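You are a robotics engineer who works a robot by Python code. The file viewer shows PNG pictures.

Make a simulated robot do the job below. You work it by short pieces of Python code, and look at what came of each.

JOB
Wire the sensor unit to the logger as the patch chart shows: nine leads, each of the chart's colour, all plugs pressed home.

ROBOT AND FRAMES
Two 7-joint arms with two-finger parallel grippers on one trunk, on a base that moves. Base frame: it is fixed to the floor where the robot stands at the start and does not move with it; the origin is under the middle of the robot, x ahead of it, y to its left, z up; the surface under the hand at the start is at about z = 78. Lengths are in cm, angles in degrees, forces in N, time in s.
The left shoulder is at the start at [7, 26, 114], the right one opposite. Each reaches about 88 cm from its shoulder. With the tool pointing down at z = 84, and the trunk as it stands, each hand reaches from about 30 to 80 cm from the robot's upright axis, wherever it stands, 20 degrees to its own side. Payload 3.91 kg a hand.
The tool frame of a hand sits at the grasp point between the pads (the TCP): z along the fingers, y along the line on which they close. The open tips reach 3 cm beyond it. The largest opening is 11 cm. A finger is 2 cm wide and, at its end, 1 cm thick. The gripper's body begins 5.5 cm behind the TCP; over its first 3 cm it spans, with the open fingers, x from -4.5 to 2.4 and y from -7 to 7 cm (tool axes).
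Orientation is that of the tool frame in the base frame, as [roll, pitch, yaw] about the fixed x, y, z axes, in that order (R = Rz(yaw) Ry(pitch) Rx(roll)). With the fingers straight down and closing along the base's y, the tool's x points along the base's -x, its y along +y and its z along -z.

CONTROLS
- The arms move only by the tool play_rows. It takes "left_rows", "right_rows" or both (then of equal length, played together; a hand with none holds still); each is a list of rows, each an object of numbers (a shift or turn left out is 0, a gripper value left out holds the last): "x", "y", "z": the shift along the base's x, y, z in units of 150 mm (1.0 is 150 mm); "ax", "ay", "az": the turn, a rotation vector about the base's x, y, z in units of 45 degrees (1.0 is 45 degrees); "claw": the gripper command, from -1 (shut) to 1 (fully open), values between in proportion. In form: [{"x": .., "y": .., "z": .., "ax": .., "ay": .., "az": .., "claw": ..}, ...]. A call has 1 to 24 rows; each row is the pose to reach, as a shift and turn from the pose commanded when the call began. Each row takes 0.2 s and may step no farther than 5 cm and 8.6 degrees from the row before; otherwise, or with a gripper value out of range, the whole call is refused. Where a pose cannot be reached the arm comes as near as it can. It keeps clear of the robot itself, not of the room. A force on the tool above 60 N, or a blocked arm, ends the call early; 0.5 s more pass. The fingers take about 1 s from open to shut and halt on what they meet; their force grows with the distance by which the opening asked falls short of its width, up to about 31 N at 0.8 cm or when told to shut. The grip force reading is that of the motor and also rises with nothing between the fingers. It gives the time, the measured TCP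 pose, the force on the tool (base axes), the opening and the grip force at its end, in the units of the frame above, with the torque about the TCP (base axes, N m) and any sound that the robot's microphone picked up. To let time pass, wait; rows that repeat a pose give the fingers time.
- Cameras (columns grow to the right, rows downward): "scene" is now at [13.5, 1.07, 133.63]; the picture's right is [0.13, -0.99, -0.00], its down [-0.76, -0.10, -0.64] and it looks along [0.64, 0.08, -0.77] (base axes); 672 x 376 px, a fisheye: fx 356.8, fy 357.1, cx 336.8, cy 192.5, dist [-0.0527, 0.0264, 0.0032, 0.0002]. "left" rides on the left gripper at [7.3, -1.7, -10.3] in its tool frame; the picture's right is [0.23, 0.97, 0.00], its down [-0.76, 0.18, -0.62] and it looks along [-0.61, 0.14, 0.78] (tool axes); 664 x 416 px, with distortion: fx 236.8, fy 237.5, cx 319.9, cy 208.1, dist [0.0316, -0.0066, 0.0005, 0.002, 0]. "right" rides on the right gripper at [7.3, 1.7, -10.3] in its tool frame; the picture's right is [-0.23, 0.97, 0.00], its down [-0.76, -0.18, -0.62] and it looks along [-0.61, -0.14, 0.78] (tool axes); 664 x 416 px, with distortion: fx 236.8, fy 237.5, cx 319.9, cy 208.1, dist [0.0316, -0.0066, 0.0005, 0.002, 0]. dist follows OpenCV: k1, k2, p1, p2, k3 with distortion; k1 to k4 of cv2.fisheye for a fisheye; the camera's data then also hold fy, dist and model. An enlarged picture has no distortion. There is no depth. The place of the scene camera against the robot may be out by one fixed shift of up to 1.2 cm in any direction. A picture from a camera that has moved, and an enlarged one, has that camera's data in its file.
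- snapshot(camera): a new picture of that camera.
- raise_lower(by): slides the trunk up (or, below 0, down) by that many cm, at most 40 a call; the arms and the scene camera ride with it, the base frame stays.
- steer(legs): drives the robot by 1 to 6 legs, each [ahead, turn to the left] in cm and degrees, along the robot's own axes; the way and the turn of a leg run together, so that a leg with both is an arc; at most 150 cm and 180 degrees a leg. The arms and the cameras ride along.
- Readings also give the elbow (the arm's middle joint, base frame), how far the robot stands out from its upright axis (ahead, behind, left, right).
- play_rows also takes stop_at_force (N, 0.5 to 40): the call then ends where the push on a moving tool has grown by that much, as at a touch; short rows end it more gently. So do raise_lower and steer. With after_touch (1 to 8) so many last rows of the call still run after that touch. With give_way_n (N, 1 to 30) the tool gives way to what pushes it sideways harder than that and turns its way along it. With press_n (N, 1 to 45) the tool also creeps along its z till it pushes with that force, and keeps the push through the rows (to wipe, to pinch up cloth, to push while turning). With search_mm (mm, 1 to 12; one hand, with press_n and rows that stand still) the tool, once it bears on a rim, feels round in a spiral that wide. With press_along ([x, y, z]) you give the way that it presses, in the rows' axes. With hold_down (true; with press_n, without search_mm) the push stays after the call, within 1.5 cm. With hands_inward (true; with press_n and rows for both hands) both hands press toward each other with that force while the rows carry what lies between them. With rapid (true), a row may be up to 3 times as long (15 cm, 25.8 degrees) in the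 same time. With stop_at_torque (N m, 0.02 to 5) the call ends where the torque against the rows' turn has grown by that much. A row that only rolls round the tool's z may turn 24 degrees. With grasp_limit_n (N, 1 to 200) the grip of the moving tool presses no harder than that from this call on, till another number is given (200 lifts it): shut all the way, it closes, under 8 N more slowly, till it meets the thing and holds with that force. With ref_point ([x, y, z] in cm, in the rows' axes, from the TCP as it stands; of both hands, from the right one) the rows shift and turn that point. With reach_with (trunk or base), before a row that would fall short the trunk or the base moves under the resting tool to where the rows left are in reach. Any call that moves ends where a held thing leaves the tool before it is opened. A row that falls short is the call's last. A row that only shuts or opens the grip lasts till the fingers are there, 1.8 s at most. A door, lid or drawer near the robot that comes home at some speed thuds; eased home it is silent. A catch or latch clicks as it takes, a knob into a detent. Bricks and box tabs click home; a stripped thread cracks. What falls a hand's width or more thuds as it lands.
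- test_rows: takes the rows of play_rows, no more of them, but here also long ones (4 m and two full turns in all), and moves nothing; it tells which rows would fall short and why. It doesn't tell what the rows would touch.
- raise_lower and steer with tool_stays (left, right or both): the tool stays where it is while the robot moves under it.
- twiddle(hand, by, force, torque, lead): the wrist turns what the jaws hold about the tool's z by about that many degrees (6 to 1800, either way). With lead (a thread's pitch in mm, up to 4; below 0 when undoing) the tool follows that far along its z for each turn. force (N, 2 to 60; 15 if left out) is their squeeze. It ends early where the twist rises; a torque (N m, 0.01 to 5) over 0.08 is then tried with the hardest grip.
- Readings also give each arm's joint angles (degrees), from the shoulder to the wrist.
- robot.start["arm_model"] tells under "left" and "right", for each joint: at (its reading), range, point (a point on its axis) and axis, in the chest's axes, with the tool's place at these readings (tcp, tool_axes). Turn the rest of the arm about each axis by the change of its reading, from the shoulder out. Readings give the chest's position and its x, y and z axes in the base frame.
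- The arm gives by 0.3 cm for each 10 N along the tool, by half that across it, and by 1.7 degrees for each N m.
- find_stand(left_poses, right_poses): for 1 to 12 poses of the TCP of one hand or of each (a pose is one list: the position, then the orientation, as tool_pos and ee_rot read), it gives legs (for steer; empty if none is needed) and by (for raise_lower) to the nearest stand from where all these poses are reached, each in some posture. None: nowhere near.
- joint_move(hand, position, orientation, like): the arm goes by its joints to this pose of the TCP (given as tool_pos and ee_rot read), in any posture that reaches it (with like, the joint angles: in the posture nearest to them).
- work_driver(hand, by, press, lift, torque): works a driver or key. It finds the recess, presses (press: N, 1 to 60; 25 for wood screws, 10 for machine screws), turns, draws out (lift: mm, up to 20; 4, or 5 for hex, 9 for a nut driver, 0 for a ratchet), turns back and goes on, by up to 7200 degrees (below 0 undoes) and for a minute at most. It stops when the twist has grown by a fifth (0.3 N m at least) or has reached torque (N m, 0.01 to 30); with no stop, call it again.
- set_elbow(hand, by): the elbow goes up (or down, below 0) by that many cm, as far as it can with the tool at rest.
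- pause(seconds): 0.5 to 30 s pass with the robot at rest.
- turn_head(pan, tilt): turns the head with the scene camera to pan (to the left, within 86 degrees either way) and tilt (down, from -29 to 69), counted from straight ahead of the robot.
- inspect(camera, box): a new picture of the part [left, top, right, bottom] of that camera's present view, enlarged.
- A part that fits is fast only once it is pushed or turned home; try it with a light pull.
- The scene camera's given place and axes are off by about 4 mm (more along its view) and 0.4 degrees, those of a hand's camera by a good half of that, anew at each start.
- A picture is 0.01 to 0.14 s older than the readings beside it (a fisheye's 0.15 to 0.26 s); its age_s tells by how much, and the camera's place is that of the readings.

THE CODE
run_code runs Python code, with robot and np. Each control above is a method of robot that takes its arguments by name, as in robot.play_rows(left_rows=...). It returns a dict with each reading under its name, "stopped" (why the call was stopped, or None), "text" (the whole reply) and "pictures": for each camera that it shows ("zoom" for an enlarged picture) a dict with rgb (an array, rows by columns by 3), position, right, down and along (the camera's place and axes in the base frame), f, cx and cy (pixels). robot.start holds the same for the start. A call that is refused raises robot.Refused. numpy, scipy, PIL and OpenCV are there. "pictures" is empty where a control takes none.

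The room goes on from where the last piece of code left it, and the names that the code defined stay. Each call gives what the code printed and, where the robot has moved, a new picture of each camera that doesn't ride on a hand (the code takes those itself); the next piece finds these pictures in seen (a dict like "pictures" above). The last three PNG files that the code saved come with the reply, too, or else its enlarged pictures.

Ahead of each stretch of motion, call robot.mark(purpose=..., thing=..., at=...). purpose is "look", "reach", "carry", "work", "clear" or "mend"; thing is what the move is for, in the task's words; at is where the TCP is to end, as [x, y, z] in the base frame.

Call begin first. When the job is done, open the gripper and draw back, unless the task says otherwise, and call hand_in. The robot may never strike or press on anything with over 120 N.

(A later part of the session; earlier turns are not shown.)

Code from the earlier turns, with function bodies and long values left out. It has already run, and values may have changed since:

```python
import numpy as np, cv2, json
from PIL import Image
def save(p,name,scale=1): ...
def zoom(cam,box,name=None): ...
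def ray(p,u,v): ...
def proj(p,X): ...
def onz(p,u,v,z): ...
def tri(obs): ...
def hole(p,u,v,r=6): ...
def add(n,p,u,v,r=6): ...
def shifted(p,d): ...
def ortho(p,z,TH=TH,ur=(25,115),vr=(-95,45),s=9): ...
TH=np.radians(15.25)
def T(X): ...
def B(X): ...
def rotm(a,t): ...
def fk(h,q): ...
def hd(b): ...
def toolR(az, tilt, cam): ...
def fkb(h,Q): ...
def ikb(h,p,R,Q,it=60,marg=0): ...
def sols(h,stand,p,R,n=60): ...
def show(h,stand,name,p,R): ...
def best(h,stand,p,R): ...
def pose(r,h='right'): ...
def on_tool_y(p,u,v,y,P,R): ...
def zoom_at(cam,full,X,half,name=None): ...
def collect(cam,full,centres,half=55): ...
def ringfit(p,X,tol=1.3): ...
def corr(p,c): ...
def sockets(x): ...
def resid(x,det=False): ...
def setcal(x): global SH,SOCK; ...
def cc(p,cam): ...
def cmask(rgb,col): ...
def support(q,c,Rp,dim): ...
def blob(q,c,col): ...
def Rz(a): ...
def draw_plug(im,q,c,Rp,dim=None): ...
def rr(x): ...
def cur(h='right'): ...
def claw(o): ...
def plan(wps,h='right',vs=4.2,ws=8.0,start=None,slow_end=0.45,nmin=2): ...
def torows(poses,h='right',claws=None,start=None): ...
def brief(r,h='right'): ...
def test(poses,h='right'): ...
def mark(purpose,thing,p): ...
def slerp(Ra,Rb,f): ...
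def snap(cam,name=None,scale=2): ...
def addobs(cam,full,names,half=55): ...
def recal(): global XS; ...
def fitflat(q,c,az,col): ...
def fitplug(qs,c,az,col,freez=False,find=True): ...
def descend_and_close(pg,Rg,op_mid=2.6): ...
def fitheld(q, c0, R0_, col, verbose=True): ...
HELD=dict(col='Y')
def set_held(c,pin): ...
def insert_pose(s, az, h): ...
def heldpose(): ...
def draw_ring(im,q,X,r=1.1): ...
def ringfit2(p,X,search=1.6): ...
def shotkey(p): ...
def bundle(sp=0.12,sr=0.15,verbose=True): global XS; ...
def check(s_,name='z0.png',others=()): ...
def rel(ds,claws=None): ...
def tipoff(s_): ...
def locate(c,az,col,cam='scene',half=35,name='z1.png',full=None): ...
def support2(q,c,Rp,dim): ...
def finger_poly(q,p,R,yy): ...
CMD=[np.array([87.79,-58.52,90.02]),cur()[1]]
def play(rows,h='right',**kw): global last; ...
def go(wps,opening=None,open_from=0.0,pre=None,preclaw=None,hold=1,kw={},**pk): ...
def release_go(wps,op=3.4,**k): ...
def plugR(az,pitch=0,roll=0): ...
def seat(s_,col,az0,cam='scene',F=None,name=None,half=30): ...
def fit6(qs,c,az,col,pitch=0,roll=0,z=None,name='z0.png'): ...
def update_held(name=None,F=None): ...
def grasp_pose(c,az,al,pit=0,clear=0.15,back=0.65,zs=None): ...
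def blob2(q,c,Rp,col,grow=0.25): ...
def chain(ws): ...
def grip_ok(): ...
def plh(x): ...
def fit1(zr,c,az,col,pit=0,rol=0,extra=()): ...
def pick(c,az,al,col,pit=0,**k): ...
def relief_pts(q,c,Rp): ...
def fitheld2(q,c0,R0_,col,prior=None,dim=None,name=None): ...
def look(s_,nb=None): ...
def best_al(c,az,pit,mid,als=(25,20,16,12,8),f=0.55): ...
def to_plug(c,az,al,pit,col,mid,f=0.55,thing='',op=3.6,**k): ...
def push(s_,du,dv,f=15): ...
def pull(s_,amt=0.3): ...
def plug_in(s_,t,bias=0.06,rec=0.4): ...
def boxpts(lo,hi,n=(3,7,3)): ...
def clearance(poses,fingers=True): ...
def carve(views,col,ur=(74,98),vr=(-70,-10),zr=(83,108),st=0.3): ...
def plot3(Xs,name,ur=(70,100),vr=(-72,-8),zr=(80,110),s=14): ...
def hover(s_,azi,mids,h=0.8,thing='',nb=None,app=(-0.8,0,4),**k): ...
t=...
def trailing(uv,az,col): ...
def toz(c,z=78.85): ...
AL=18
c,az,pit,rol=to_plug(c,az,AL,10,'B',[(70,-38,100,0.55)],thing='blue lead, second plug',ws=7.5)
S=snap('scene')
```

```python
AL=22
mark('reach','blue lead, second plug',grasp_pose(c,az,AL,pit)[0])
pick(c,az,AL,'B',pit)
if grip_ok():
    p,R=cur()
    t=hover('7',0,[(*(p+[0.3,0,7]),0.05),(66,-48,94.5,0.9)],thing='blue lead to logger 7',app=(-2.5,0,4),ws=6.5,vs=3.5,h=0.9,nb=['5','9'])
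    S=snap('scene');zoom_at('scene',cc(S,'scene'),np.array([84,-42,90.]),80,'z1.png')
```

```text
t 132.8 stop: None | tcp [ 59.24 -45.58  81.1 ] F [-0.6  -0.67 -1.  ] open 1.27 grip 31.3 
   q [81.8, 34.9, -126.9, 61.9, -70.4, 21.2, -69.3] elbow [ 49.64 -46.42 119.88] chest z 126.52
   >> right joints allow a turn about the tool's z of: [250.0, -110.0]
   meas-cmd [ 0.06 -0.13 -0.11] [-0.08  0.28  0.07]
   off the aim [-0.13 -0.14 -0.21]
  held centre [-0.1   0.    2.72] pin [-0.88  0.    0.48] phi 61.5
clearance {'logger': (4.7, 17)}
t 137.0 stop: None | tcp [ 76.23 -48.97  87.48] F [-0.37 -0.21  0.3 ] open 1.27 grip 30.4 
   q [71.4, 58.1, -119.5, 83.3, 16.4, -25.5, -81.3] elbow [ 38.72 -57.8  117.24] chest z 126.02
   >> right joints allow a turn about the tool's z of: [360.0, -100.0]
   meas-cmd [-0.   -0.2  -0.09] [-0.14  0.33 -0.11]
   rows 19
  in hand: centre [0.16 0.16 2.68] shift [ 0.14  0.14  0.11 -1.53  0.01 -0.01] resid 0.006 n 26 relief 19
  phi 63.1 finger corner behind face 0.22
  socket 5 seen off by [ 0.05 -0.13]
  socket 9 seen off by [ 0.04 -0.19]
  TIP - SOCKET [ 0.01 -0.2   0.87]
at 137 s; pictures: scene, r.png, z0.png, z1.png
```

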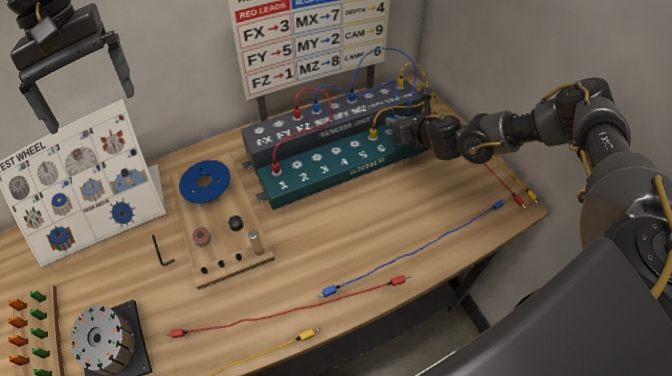

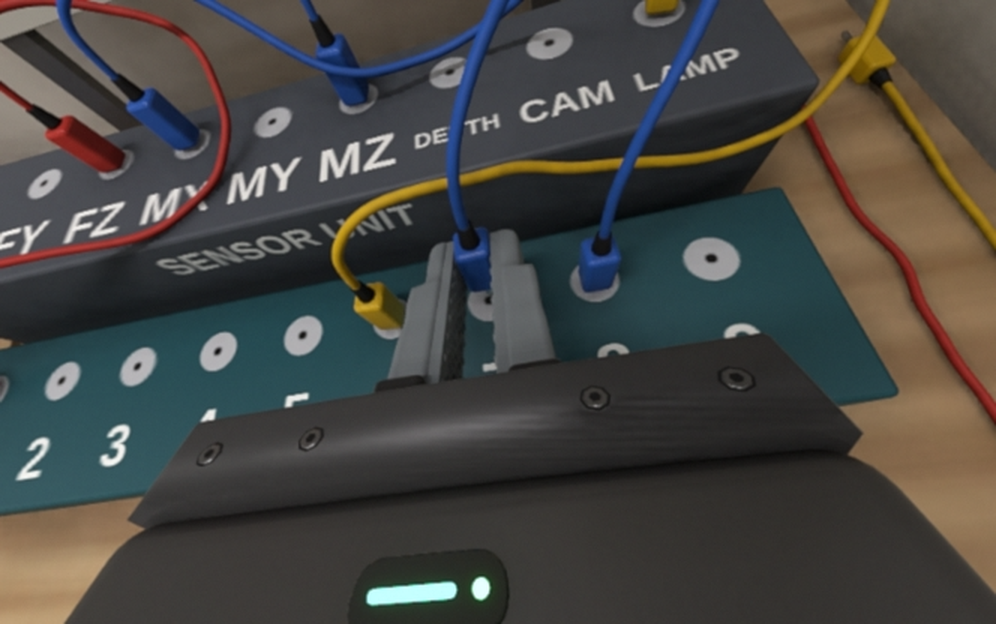

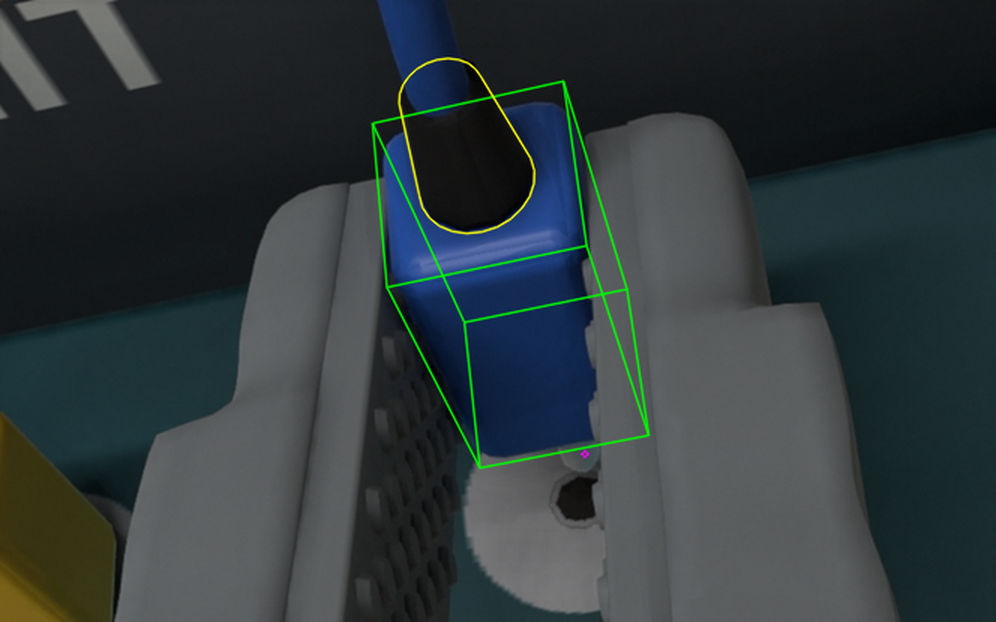

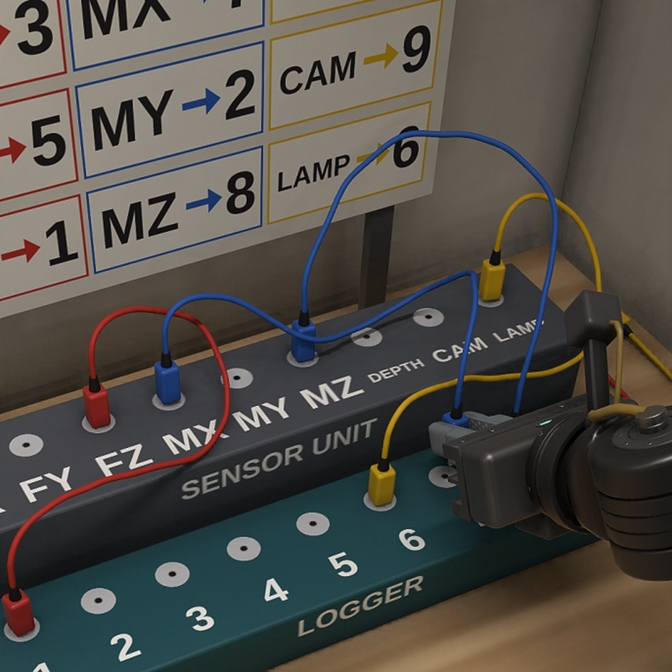

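```python
ok=plug_in('7',t)
S=snap('scene');Lf=snap('left')
ql=cc(zoom('left',[0,60,180,190],'z1.png'),'left');qs=cc(zoom_at('scene',cc(S,'scene'),np.array([86,-42,90.]),60,'z2.png'),'scene')
c,az=locate((48.3,-16.3),90,'B',name=None)
```

```text
t 139.4 stop: None | tcp [ 76.39 -48.77  85.17] F [-0.58 -4.4   9.7 ] open 1.27 grip 30.9 
   q [67.5, 55.5, -119.3, 79.2, 20.3, -25.3, -81.5] elbow [ 39.32 -56.74 116.1 ] chest z 125.9
   >> right joints allow a turn about the tool's z of: [360.0, -100.0]
   >> heard: snap
   meas-cmd [ 0.11 -0.18  0.45] [-0.38 -0.47 -0.55]
  tip-socket [ 0.27 -0.2  -1.41]
t 140.0 stop: None | tcp [ 76.4  -48.78  85.07] F [ 1.25 -1.89 -4.3 ] open 1.27 grip 30.8 
   q [68.2, 56.0, -119.2, 79.9, 18.7, -25.0, -81.3] elbow [ 39.   -56.94 115.84] chest z 125.98
   >> right joints allow a turn about the tool's z of: [360.0, -100.0]
   meas-cmd [ 0.11 -0.19 -0.46] [-0.29  0.43 -0.18]
  pull 4.3 N, plug rose -0.14
  plug [ 48.26 -16.34  78.7   94.29] resid 0.063
at 140 s; pictures: scene, z1.png, z2.png
```

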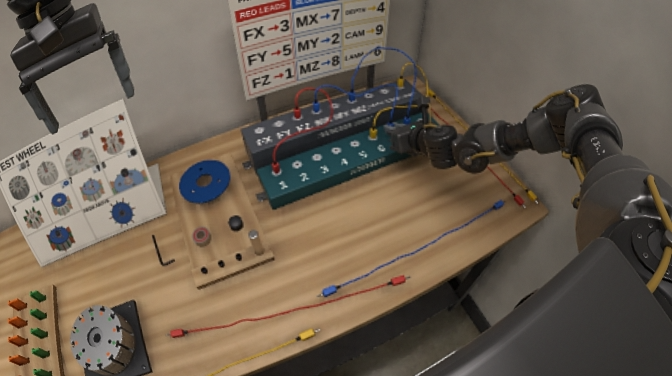

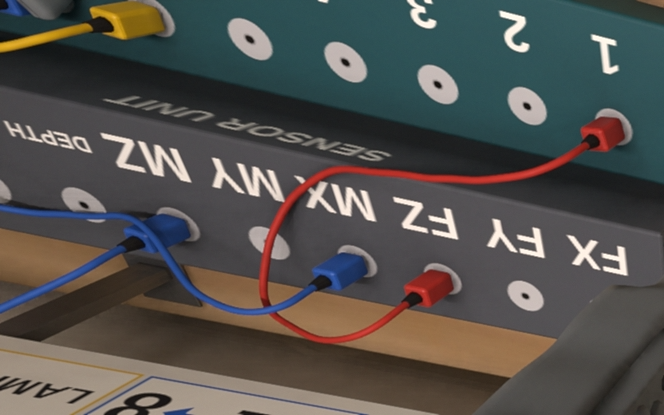

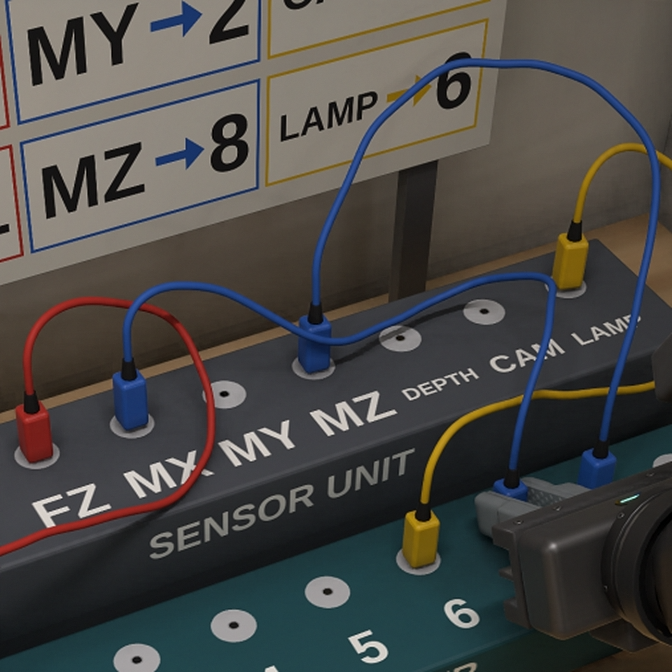

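```python
plot3({'R':carve([qs,ql],'R',zr=(84,97)),'B':carve([qs,ql],'B',zr=(84,97))},'o0.png')
c=np.array([48.1,-16.2,78.7]);AL=42
c,az,pit,rol=to_plug(c,90,AL,0,'B',[(60,-38,94,0.5)],thing='blue lead, first plug',op=2.7,vs=4.4)
```

```text
t 145.0 stop: None | tcp [ 48.05 -18.17  85.53] F [1.12 0.32 0.2 ] open 2.7 grip 0.0 
   q [67.3, 53.2, -107.8, 118.9, -27.3, -4.2, 50.6] elbow [ 40.79 -55.84 115.87] chest z 126.18
   >> right joints allow a turn about the tool's z of: [120.0, -220.0]
   meas-cmd [-0.05  0.03 -0.02] [0.1  0.22 0.25]
   rows 22
  plug [ 48.12 -16.19  78.55] az,pitch,roll [89.9   0.92  0.29] lowest 77.83 resid 0.007 []
at 145 s; pictures: scene, o0.png, r.png, z0.png
```

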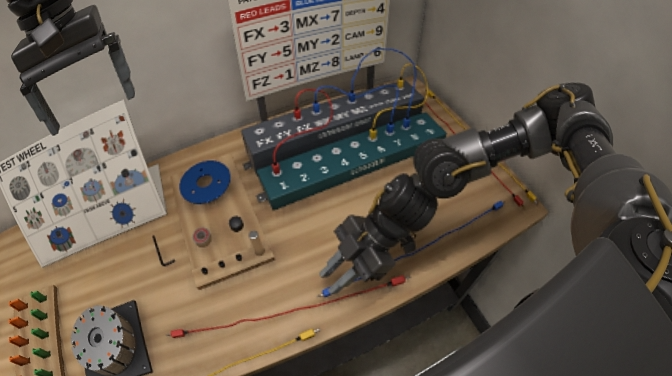

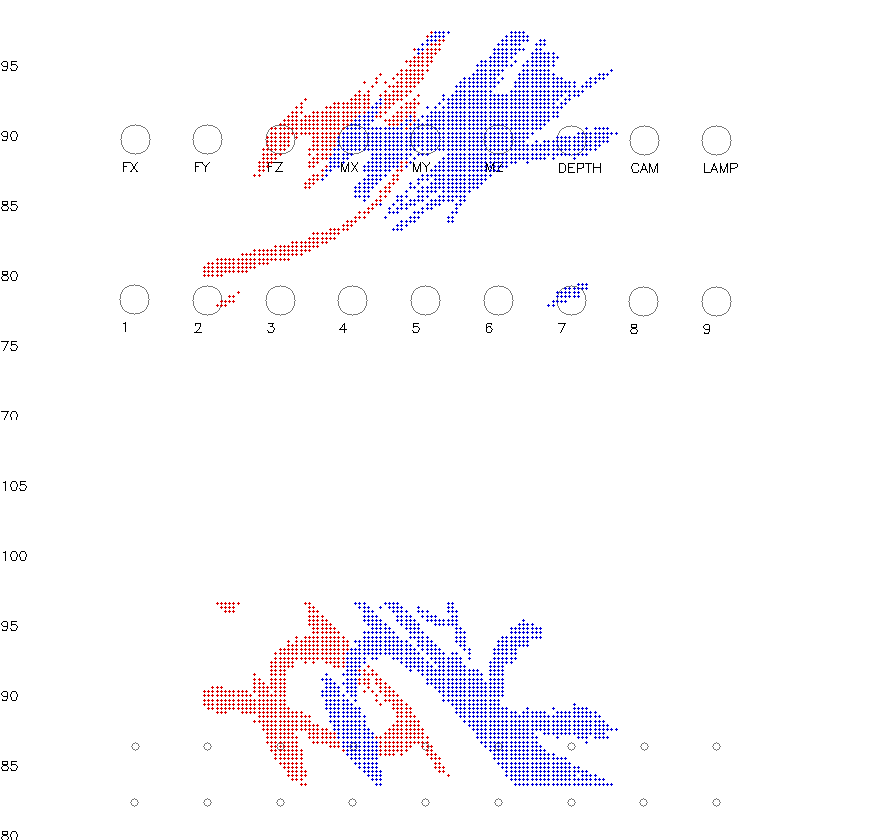

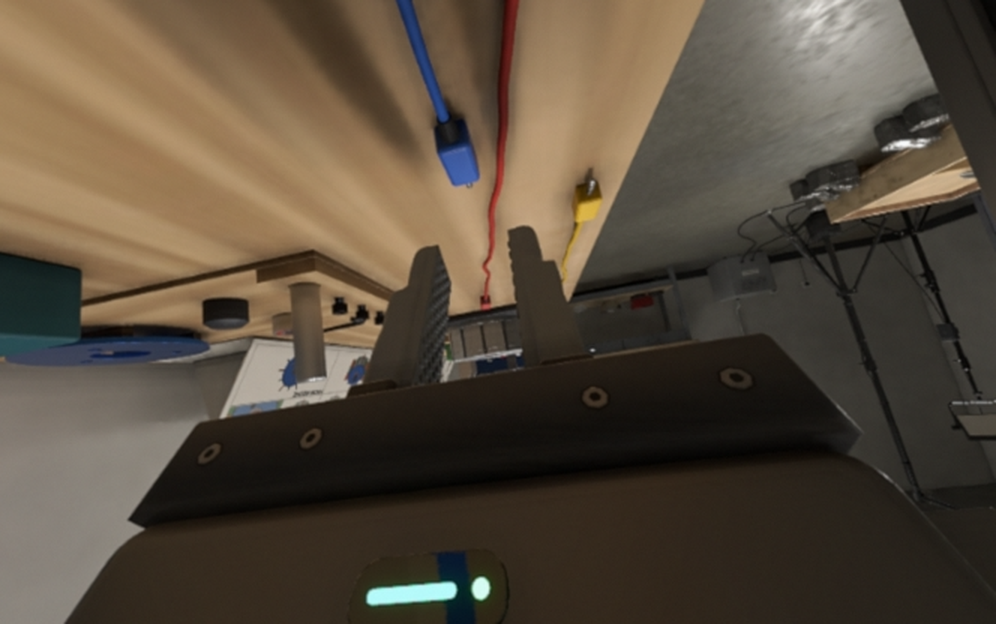

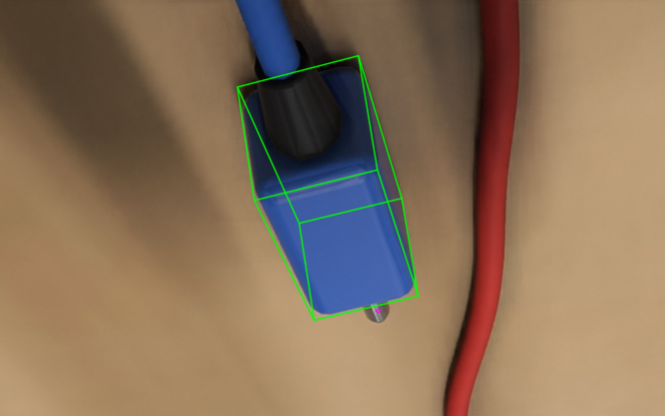

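```python
F=snap('right');q=cc(zoom_at('right',cc(F,'right'),np.array([48.1,-16.2,78.7]),60),'right')
print([T(onz(q,*uv,78.2)) for uv in [(500,60),(492,150),(487,250)]])
def pick(c,az,al,col,pit=0,op=None,**k):
    pg,Rg=grasp_pose(c,az,al,pit,**k);p0,R0_=cur()
    off=(CMD[0]-p0)*0.7;Ro=slerp(np.eye(3),CMD[1]@R0_.T,0.7);pt=pg+off;Rt=Ro@Rg
    poses=[(np.r_[pt[:2]+(CMD[0]-pt)[:2]*max(0,f*2-1),pt[2]+(CMD[0][2]-pt[2])*f],slerp(Rt,CMD[1],max(0,f*2-1))) for f in (0.72,0.4,0.17,0.05,0,0)]
    play(torows(poses+[(pt,Rt)],claws=[None if op is None else claw(op)]+[None]*5+[-1],start=CMD));print('   off the aim',cur()[0]-pg)
    HELD['col']=col;set_held(c,plugR(az,pit)[:,0]);HELD['c']+=[0.12,0.05,-0.15]
    F=snap('right');c1,Rp=heldpose();q=cc(zoom_at('right',cc(F,'right'),c1,60),'right');Image.fromarray(draw_plug(q['rgb'].copy(),q,c1,Rp)).save('pick.png')
mark('reach','blue lead, first plug',grasp_pose(c,az,AL)[0])
pick(c+[0.12,0,0],az,AL,'B',0,op=2.35,clear=0.2)
```

```text
[array([ 45.91, -17.35,  78.2 ]), array([ 46.16, -15.84,  78.2 ]), array([ 46.46, -13.72,  78.2 ])]
t 146.9 stop: None | tcp [ 48.16 -18.2   81.23] F [-2.09 -0.05  5.8 ] open 1.29 grip 31.3 
   q [62.4, 50.6, -109.0, 112.0, -23.2, -2.5, 45.6] elbow [ 40.58 -54.7  113.53] chest z 126.3
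   >> right joints allow a turn about the tool's z of: [130.0, -220.0]
   meas-cmd [-0.11  0.01  0.12] [0.47 0.52 0.37]
   off the aim [-0.08 -0.01  0.13]
  held centre [0.32 0.   3.34] pin [-0.74  0.    0.67] phi 47.6
at 147 s; pictures: scene, pick.png
```

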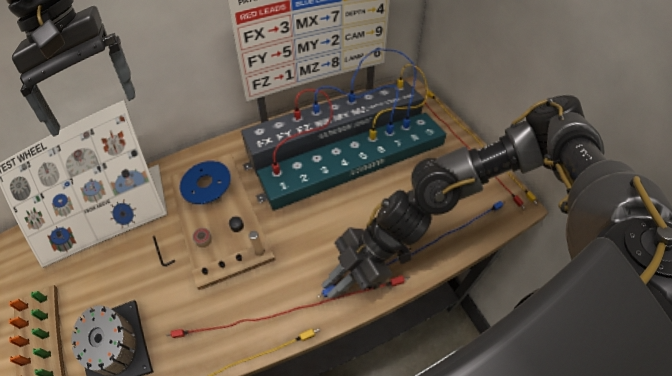

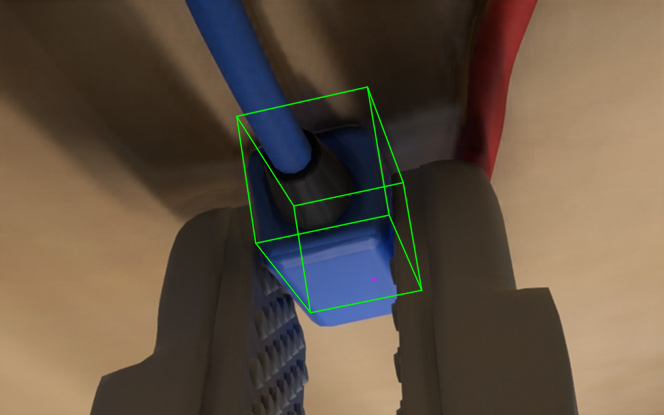

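```python
HELD['c']=np.array([0.2,0.05,3.05])
p,R=cur()
t=hover('MY',0,[(*(p+[0.5,-1.5,9]),0.03),(58,-28,98,0.5),(74,-36,99,0.95)],thing='blue lead to MY',app=(-3.5,0,3.2),vs=4.2,ws=7.5,h=0.9,nb=['FY','CAM'])
S=snap('scene');zoom_at('scene',cc(S,'scene'),np.array([70,-42,82.]),100,'z1.png');
```

```text
clearance {'bench': (5.9, 0)}
t 152.1 stop: None | tcp [ 87.55 -38.48  92.11] F [-0.22 -0.04  0.1 ] open 1.29 grip 30.6 
   q [83.5, 37.5, -113.7, 66.5, -21.5, -18.9, -62.8] elbow [ 49.49 -47.67 121.21] chest z 125.97
   >> right joints allow a turn about the tool's z of: [360.0, -130.0]
   meas-cmd [-0.08 -0.11 -0.16] [-0.27  0.2  -0.44]
   rows 24
  in hand: centre [ 0.41 -0.04  3.15] shift [ 0.21 -0.09  0.1   1.42  0.01 -0.  ] resid 0.006 n 21 relief 19
  phi 46.2 finger corner behind face 0.49
  socket FY seen off by [0.09 0.13]
  socket CAM seen off by [ 0.17 -0.11]
  TIP - SOCKET [ 0.06 -0.07  0.82]
at 152 s; pictures: scene, r.png, z0.png, z1.png
```

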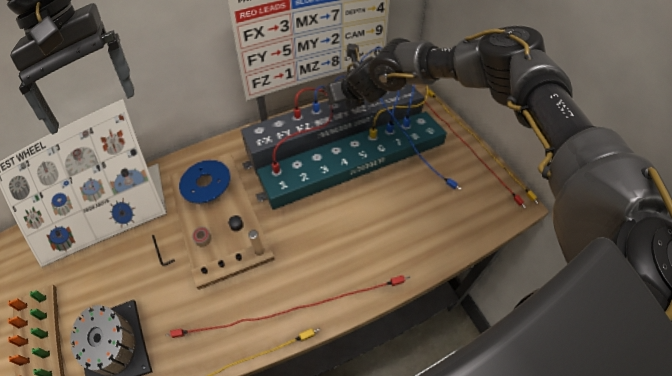

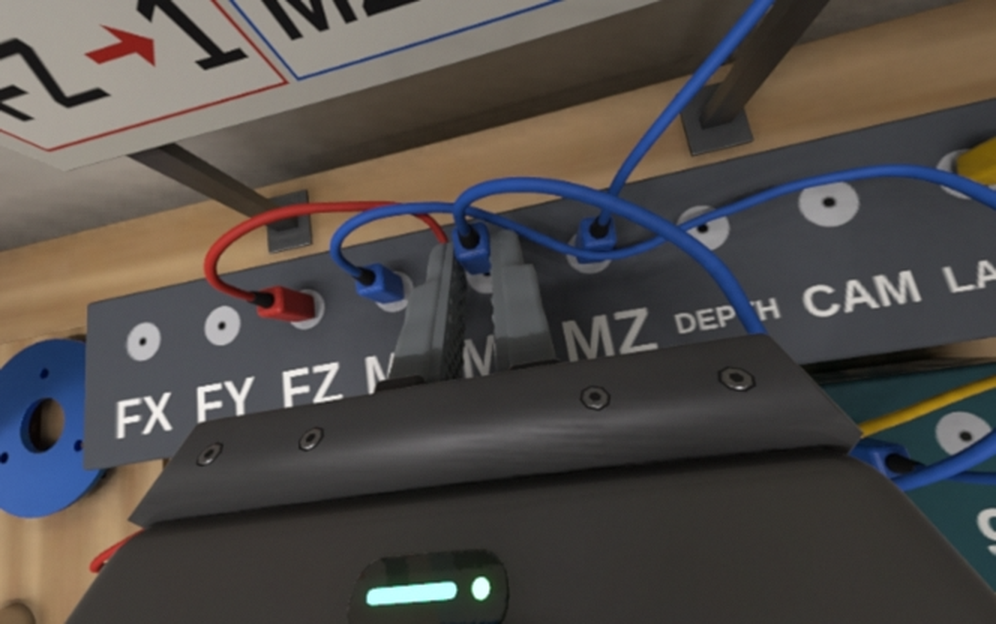

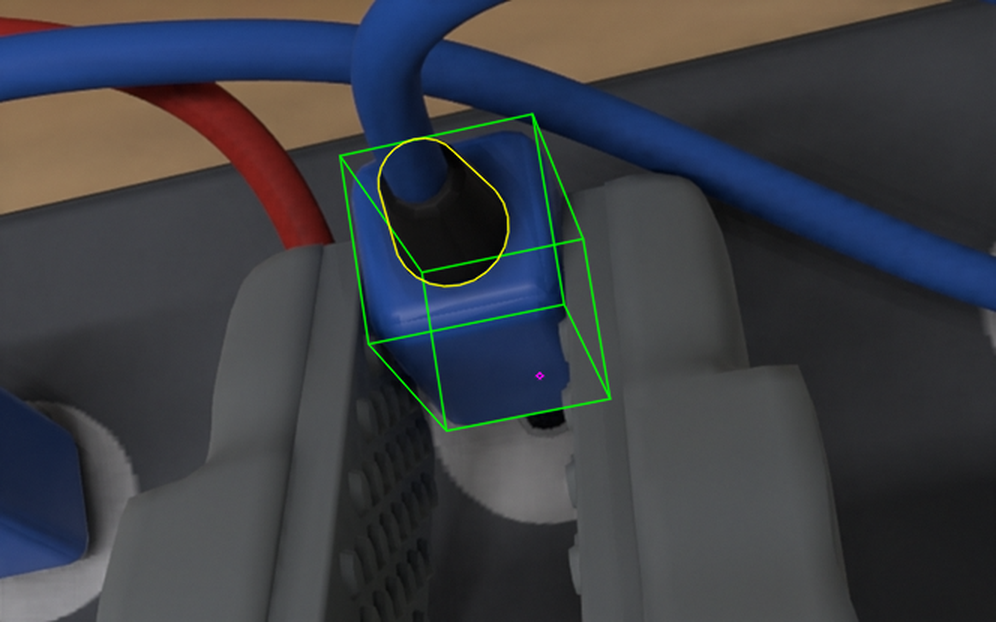

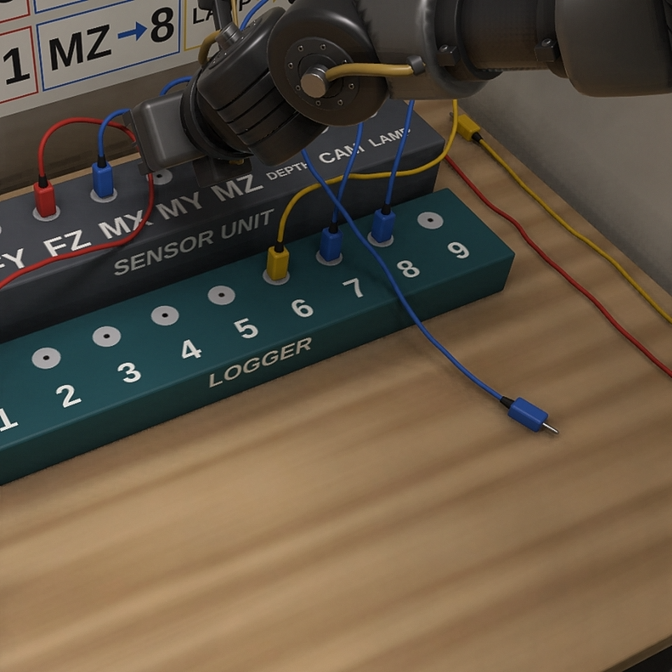

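```python
ok=plug_in('MY',t)
c,az,pit,rol=trailing((453,184),-150,'B');c=toz(c)
AL=best_al(c,az,10,(70,-44,100));print(c,AL)
```

```text
t 154.7 stop: None | tcp [ 87.65 -38.38  89.88] F [-3.18 -1.41  7.7 ] open 1.29 grip 30.9 
   q [80.7, 36.2, -113.9, 63.4, -18.7, -18.4, -63.7] elbow [ 49.42 -47.13 119.46] chest z 125.95
   >> right joints allow a turn about the tool's z of: [360.0, -130.0]
   >> heard: snap
   meas-cmd [ 0.04 -0.06  0.46] [-0.13  0.2  -0.3 ]
  tip-socket [ 0.29  0.07 -1.41]
t 155.4 stop: None | tcp [ 87.7  -38.37  89.9 ] F [-1.13 -1.87 -3.5 ] open 1.29 grip 31.1 
   q [81.1, 36.2, -113.8, 63.7, -19.8, -18.4, -63.5] elbow [ 49.15 -47.19 119.64] chest z 125.91
   >> right joints allow a turn about the tool's z of: [360.0, -130.0]
   meas-cmd [ 0.08 -0.05 -0.21] [-0.41  0.6  -0.39]
  pull 3.5 N, plug rose 0.00
  plug [ 60.24 -57.17  76.72] az,pitch,roll [-149.58   10.57    0.  ] lowest 75.82 resid 0.023 []
[ 59.1  -55.56  78.85] 25
at 155 s; pictures: scene, z1.png, z2.png
```

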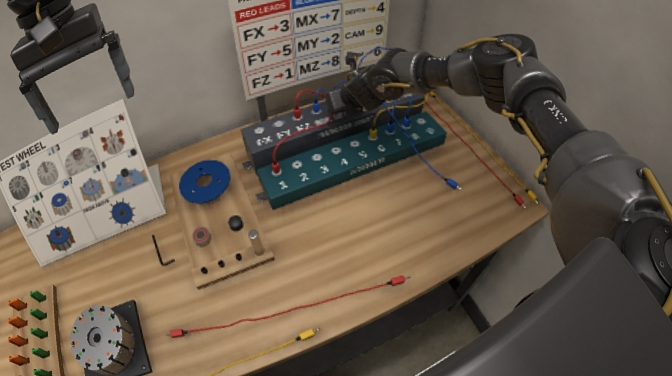

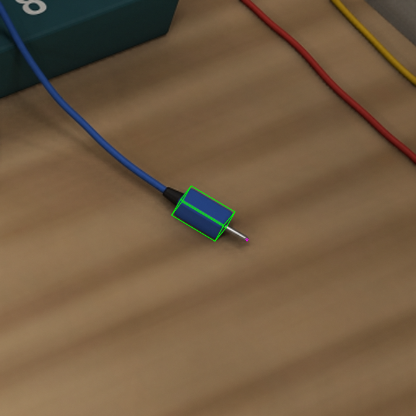

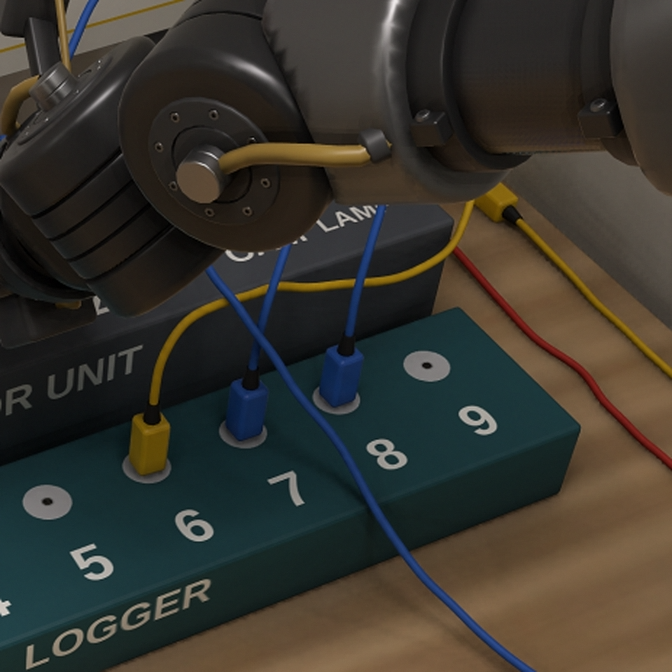

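```python
AL=20
c,az,pit,rol=to_plug(c,az,AL,10,'B',[(70,-43,100,0.55)],thing='blue lead, second plug',ws=7.5)
S=snap('scene');zoom_at('scene',cc(S,'scene'),np.array([84,-40,90.]),80,'z1.png');
```

```text
t 160.0 stop: None | tcp [ 60.1  -55.23  85.75] F [ 0.09 -0.44 -1.2 ] open 3.62 grip 0.1 
   q [90.2, 40.6, -135.6, 62.8, -69.2, 17.9, -97.2] elbow [ 47.75 -50.04 124.11] chest z 126.22
   >> right joints allow a turn about the tool's z of: [270.0, -80.0]
   meas-cmd [-0.04 -0.28 -0.06] [-0.05  0.09  0.03]
   rows 17
  plug [ 58.63 -54.95  78.52] az,pitch,roll [-164.32    2.33   -0.52] lowest 77.78 resid 0.006 []
at 160 s; pictures: scene, r.png, z0.png, z1.png
```

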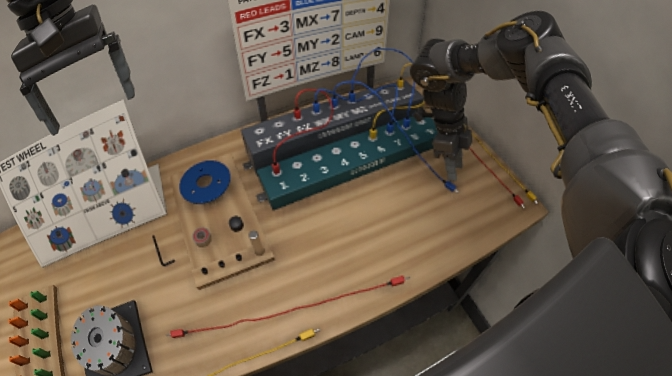

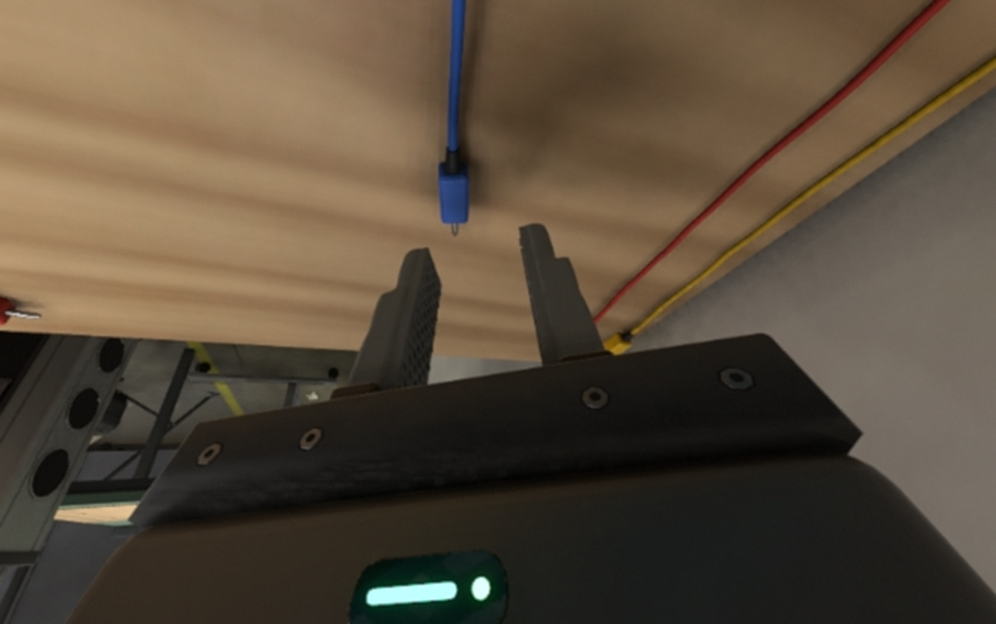

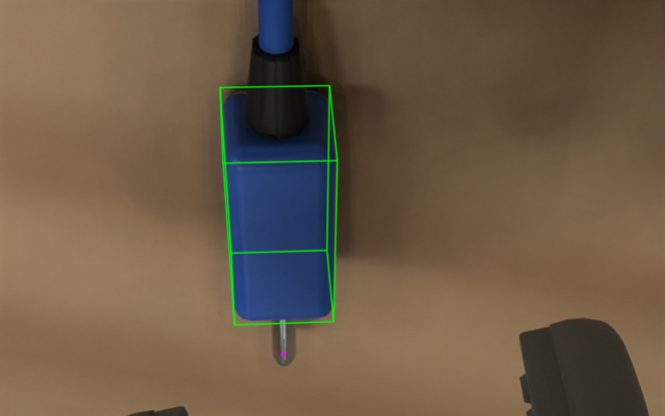

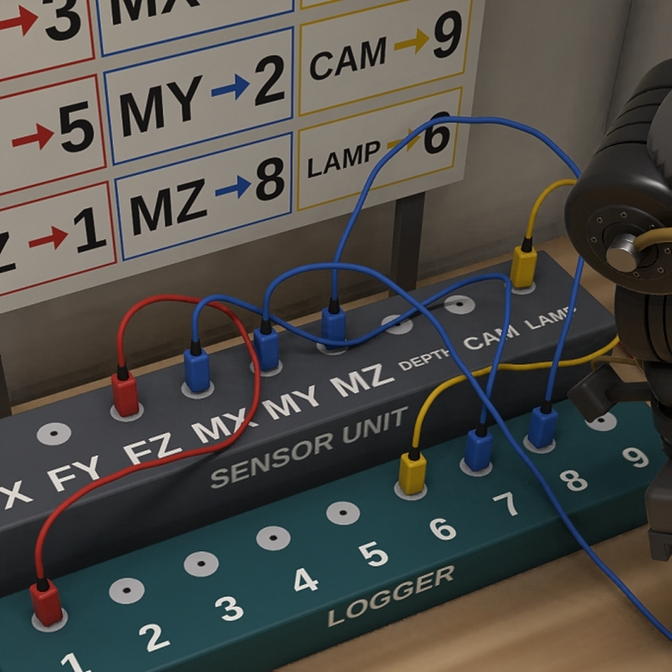

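```python
AL=23;pg,Rg=grasp_pose(c,az,AL,pit);tx=chain([(pg+[0,0,2],Rg),(pg,Rg),(pg+[0,0,7],Rg)]);print(tx)
if 'every row' in tx:
    mark('reach','blue lead, second plug',pg)
    pick(c,az,AL,'B',pit,back=0.72)
    if grip_ok():
        p,R=cur()
        t=hover('2',8,[(*(p+[0.5,1,8]),0.05),(64,-43,97,0.7),(70,-29,96,1)],thing='blue lead to logger 2',app=(-2.2,-0.6,4),ws=7.2,vs=4,h=0.9)
        S=snap('scene');zoom_at('scene',cc(S,'scene'),np.array([84,-38,90.]),80,'z1.png')
```

```text
every row is in reach
t 161.9 stop: None | tcp [ 60.07 -54.46  81.27] F [0.24 0.87 0.1 ] open 1.3 grip 31.0 
   q [80.2, 33.2, -136.0, 44.2, -70.1, 28.9, -91.6] elbow [ 49.92 -46.18 118.24] chest z 126.22
   >> right joints allow a turn about the tool's z of: [280.0, -90.0]
   meas-cmd [ 0.07 -0.08 -0.08] [-0.18  0.23  0.24]
   off the aim [ 0.09  0.12 -0.03]
  held centre [-0.31  0.    3.12] pin [-0.9   0.    0.43] phi 64.5
clearance {'logger': (4.5, 18)}
t 166.3 stop: None | tcp [ 76.12 -23.05  87.98] F [-0.48  0.13 -0.2 ] open 1.29 grip 30.7 
   q [65.5, 38.2, -112.0, 94.9, 21.7, -49.9, -94.2] elbow [ 45.91 -48.51 111.97] chest z 125.99
   >> right joints allow a turn about the tool's z of: [350.0, -100.0]
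   meas-cmd [0.13 0.07 0.16] [-0.22  0.34 -0.11]
   rows 20
  in hand: centre [-0.29  0.02  2.92] shift [-0.1  -0.03 -0.06 -1.18  0.   -0.02] resid 0.010 n 23 relief 19
  phi 65.7 finger corner behind face 0.72
  socket 3 seen off by [0.02 0.02]
  socket 4 seen off by [0.01 0.05]
  TIP - SOCKET [-0.06  0.02  0.98]
at 166 s; pictures: scene, r.png, z0.png, z1.png
```

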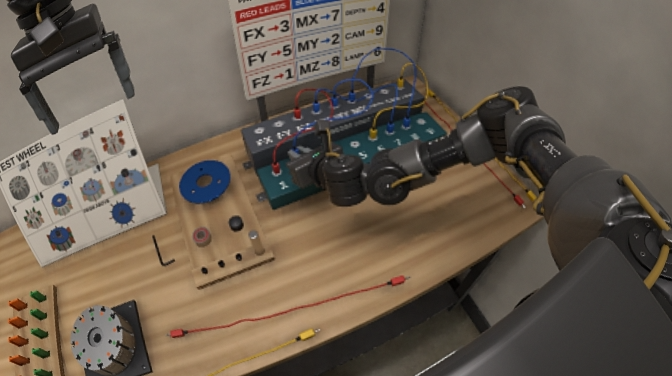

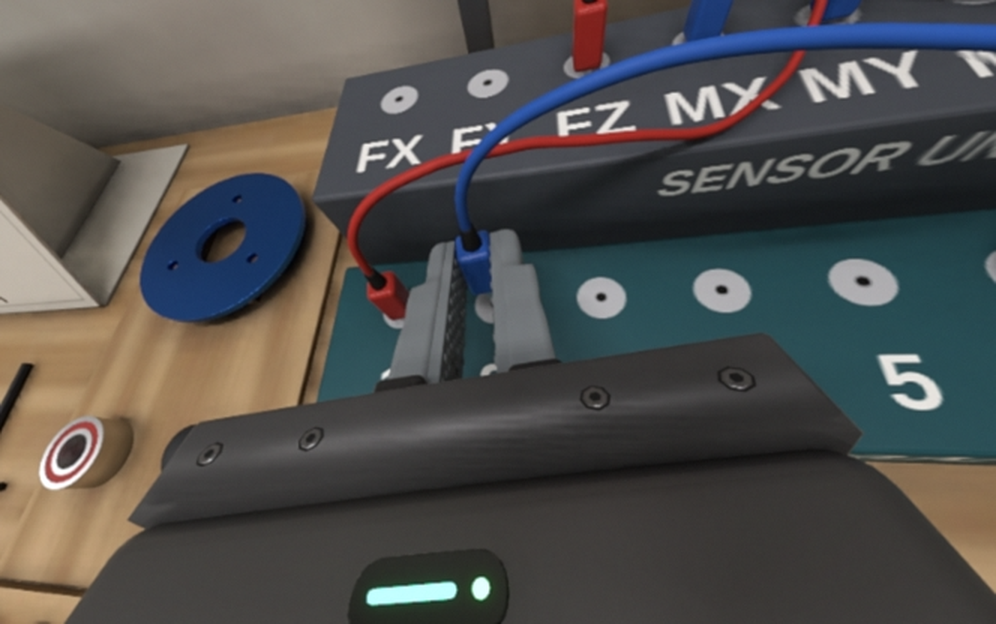

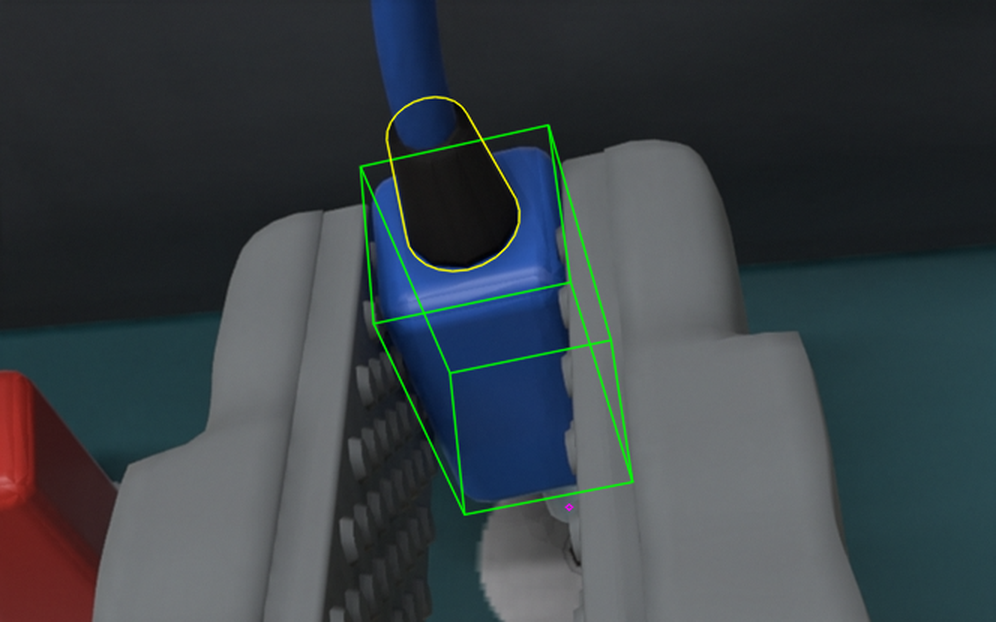

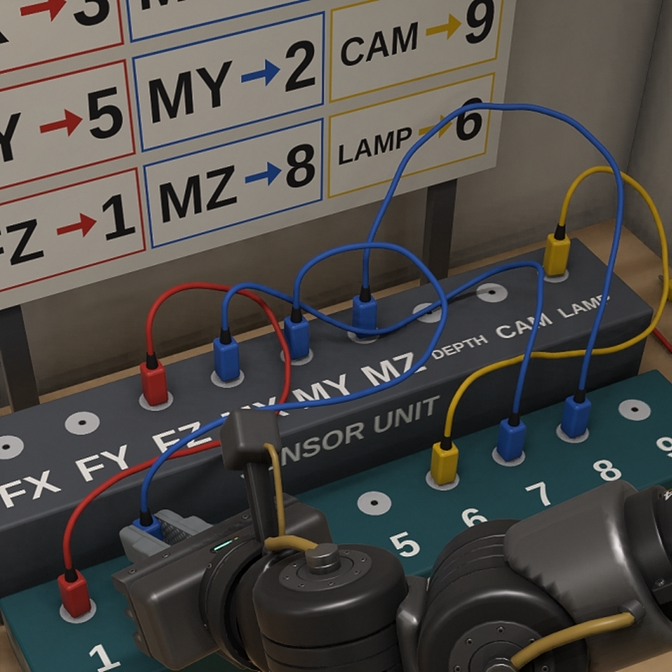

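```python
ok=plug_in('2',t,bias=0.1)
c,az=locate((52.3,16.3),80,'R',name='z1.png')
S=snap('scene');Image.fromarray(ortho(cc(S,'scene'),78.7,TH=TH,ur=(35,100),vr=(-80,45),s=10)).save('o0.png')
```

```text
t 169.4 stop: stopped in row 11 (right hand): the force on the tool changed by as much as was asked; the commanded pose now lies on the row's line, as far along as the tool got | tcp [ 76.19 -23.08  85.35] F [-1.14 -0.    0.6 ] open 1.29 grip 30.8 
   q [63.3, 36.0, -114.3, 90.0, 26.0, -47.5, -94.5] elbow [ 46.03 -47.17 110.44] chest z 126.25
   >> right joints allow a turn about the tool's z of: [350.0, -100.0]
   >> heard: snap
   >> stopped in row 11 (right hand): the force on the tool changed by as much as was asked; the commanded pose now lies on the row's line, as far along as the tool got
  tip-socket [ 0.07  0.03 -1.62]
t 170.2 stop: None | tcp [ 76.21 -23.08  85.37] F [-1.01  1.62 -2.8 ] open 1.29 grip 30.6 
   q [63.4, 36.2, -114.0, 90.3, 25.3, -47.5, -94.3] elbow [ 46.28 -47.01 110.66] chest z 126.33
   >> right joints allow a turn about the tool's z of: [350.0, -100.0]
   meas-cmd [ 0.05  0.04 -0.15] [ 0.   -0.03 -0.05]
  pull 2.8 N, plug rose 0.01
  plug [51.99 16.1  78.7  78.22] resid 0.038
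at 170 s; pictures: scene, z1.png, o0.png
```

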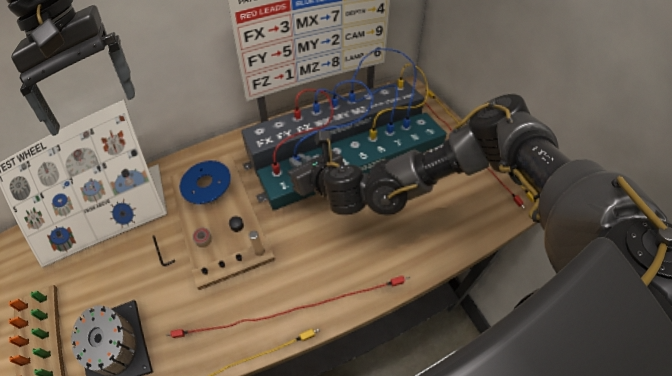

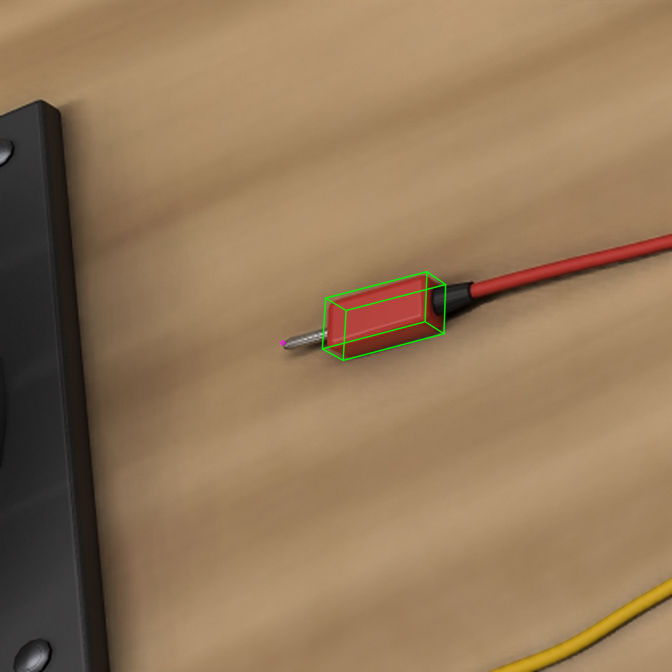

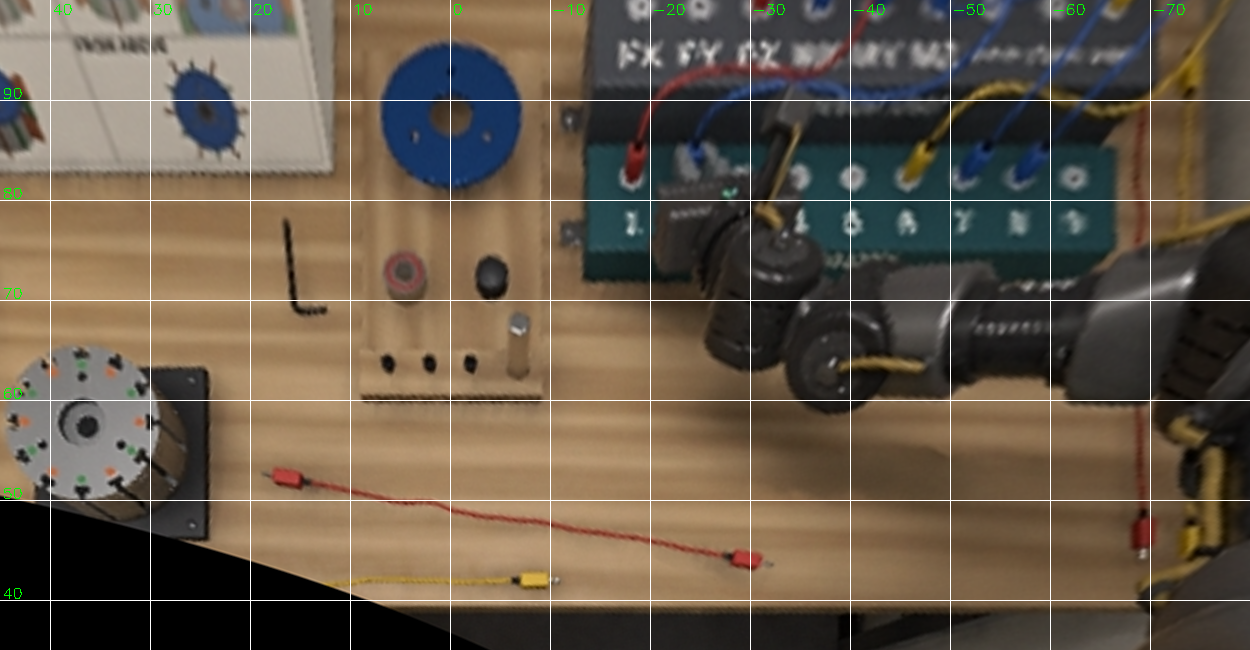

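```python
AL=42;pg,Rg=grasp_pose(c,az,AL);p,R=cur();mid=[(60,-17,97,0.5),(51,3,94,0.95)]
w=[(p-4*R[:,2]+[0,0,1],R)]+[(np.array(m[:3],float),slerp(R,Rg,m[3])) for m in mid]+[(pg+[0,0,4.5],Rg)]
ps=plan(w,vs=4.7,ws=8.3);cl=clearance(ps);print(len(ps),cl)
if cl.get('pin',(9,))[0]>3:
    c,az,pit,rol=to_plug(c,az,AL,0,'R',mid,thing='red lead, first plug',op=3.2,vs=4.7,ws=8.3)
    S=snap('scene');Lf=snap('left');zoom('left',[20,60,230,190],'z1.png')
```

```text
22 {'logger': (5.0, 0)}
t 173.8 stop: None | tcp [ 59.07 -16.01  97.02] F [-0.39  0.11 -0.5 ] open 3.17 grip 0.1 
   q [88.6, 32.3, -101.4, 127.4, -68.8, -35.2, 54.1] elbow [ 51.26 -44.48 125.24] chest z 126.51
   >> right joints allow a turn about the tool's z of: [120.0, -220.0]
   meas-cmd [-0.09  0.15  0.04] [0.09 0.56 0.01]
t 176.7 stop: None | tcp [51.29 13.95 85.62] F [-0.23  0.68 -0.6 ] open 3.17 grip 0.1 
   q [60.5, 5.5, -95.8, 96.7, -35.6, -30.3, 77.6] elbow [ 50.65 -27.91 107.25] chest z 126.36
   >> right joints allow a turn about the tool's z of: [130.0, -280.0]
   meas-cmd [-0.3  -0.19  0.07] [0.34 0.16 0.13]
   rows 25
  plug [51.92 16.23 78.63] az,pitch,roll [79.79  0.11 -0.12] lowest 77.93 resid 0.007 []
at 177 s; pictures: scene, r.png, z0.png, z1.png
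```

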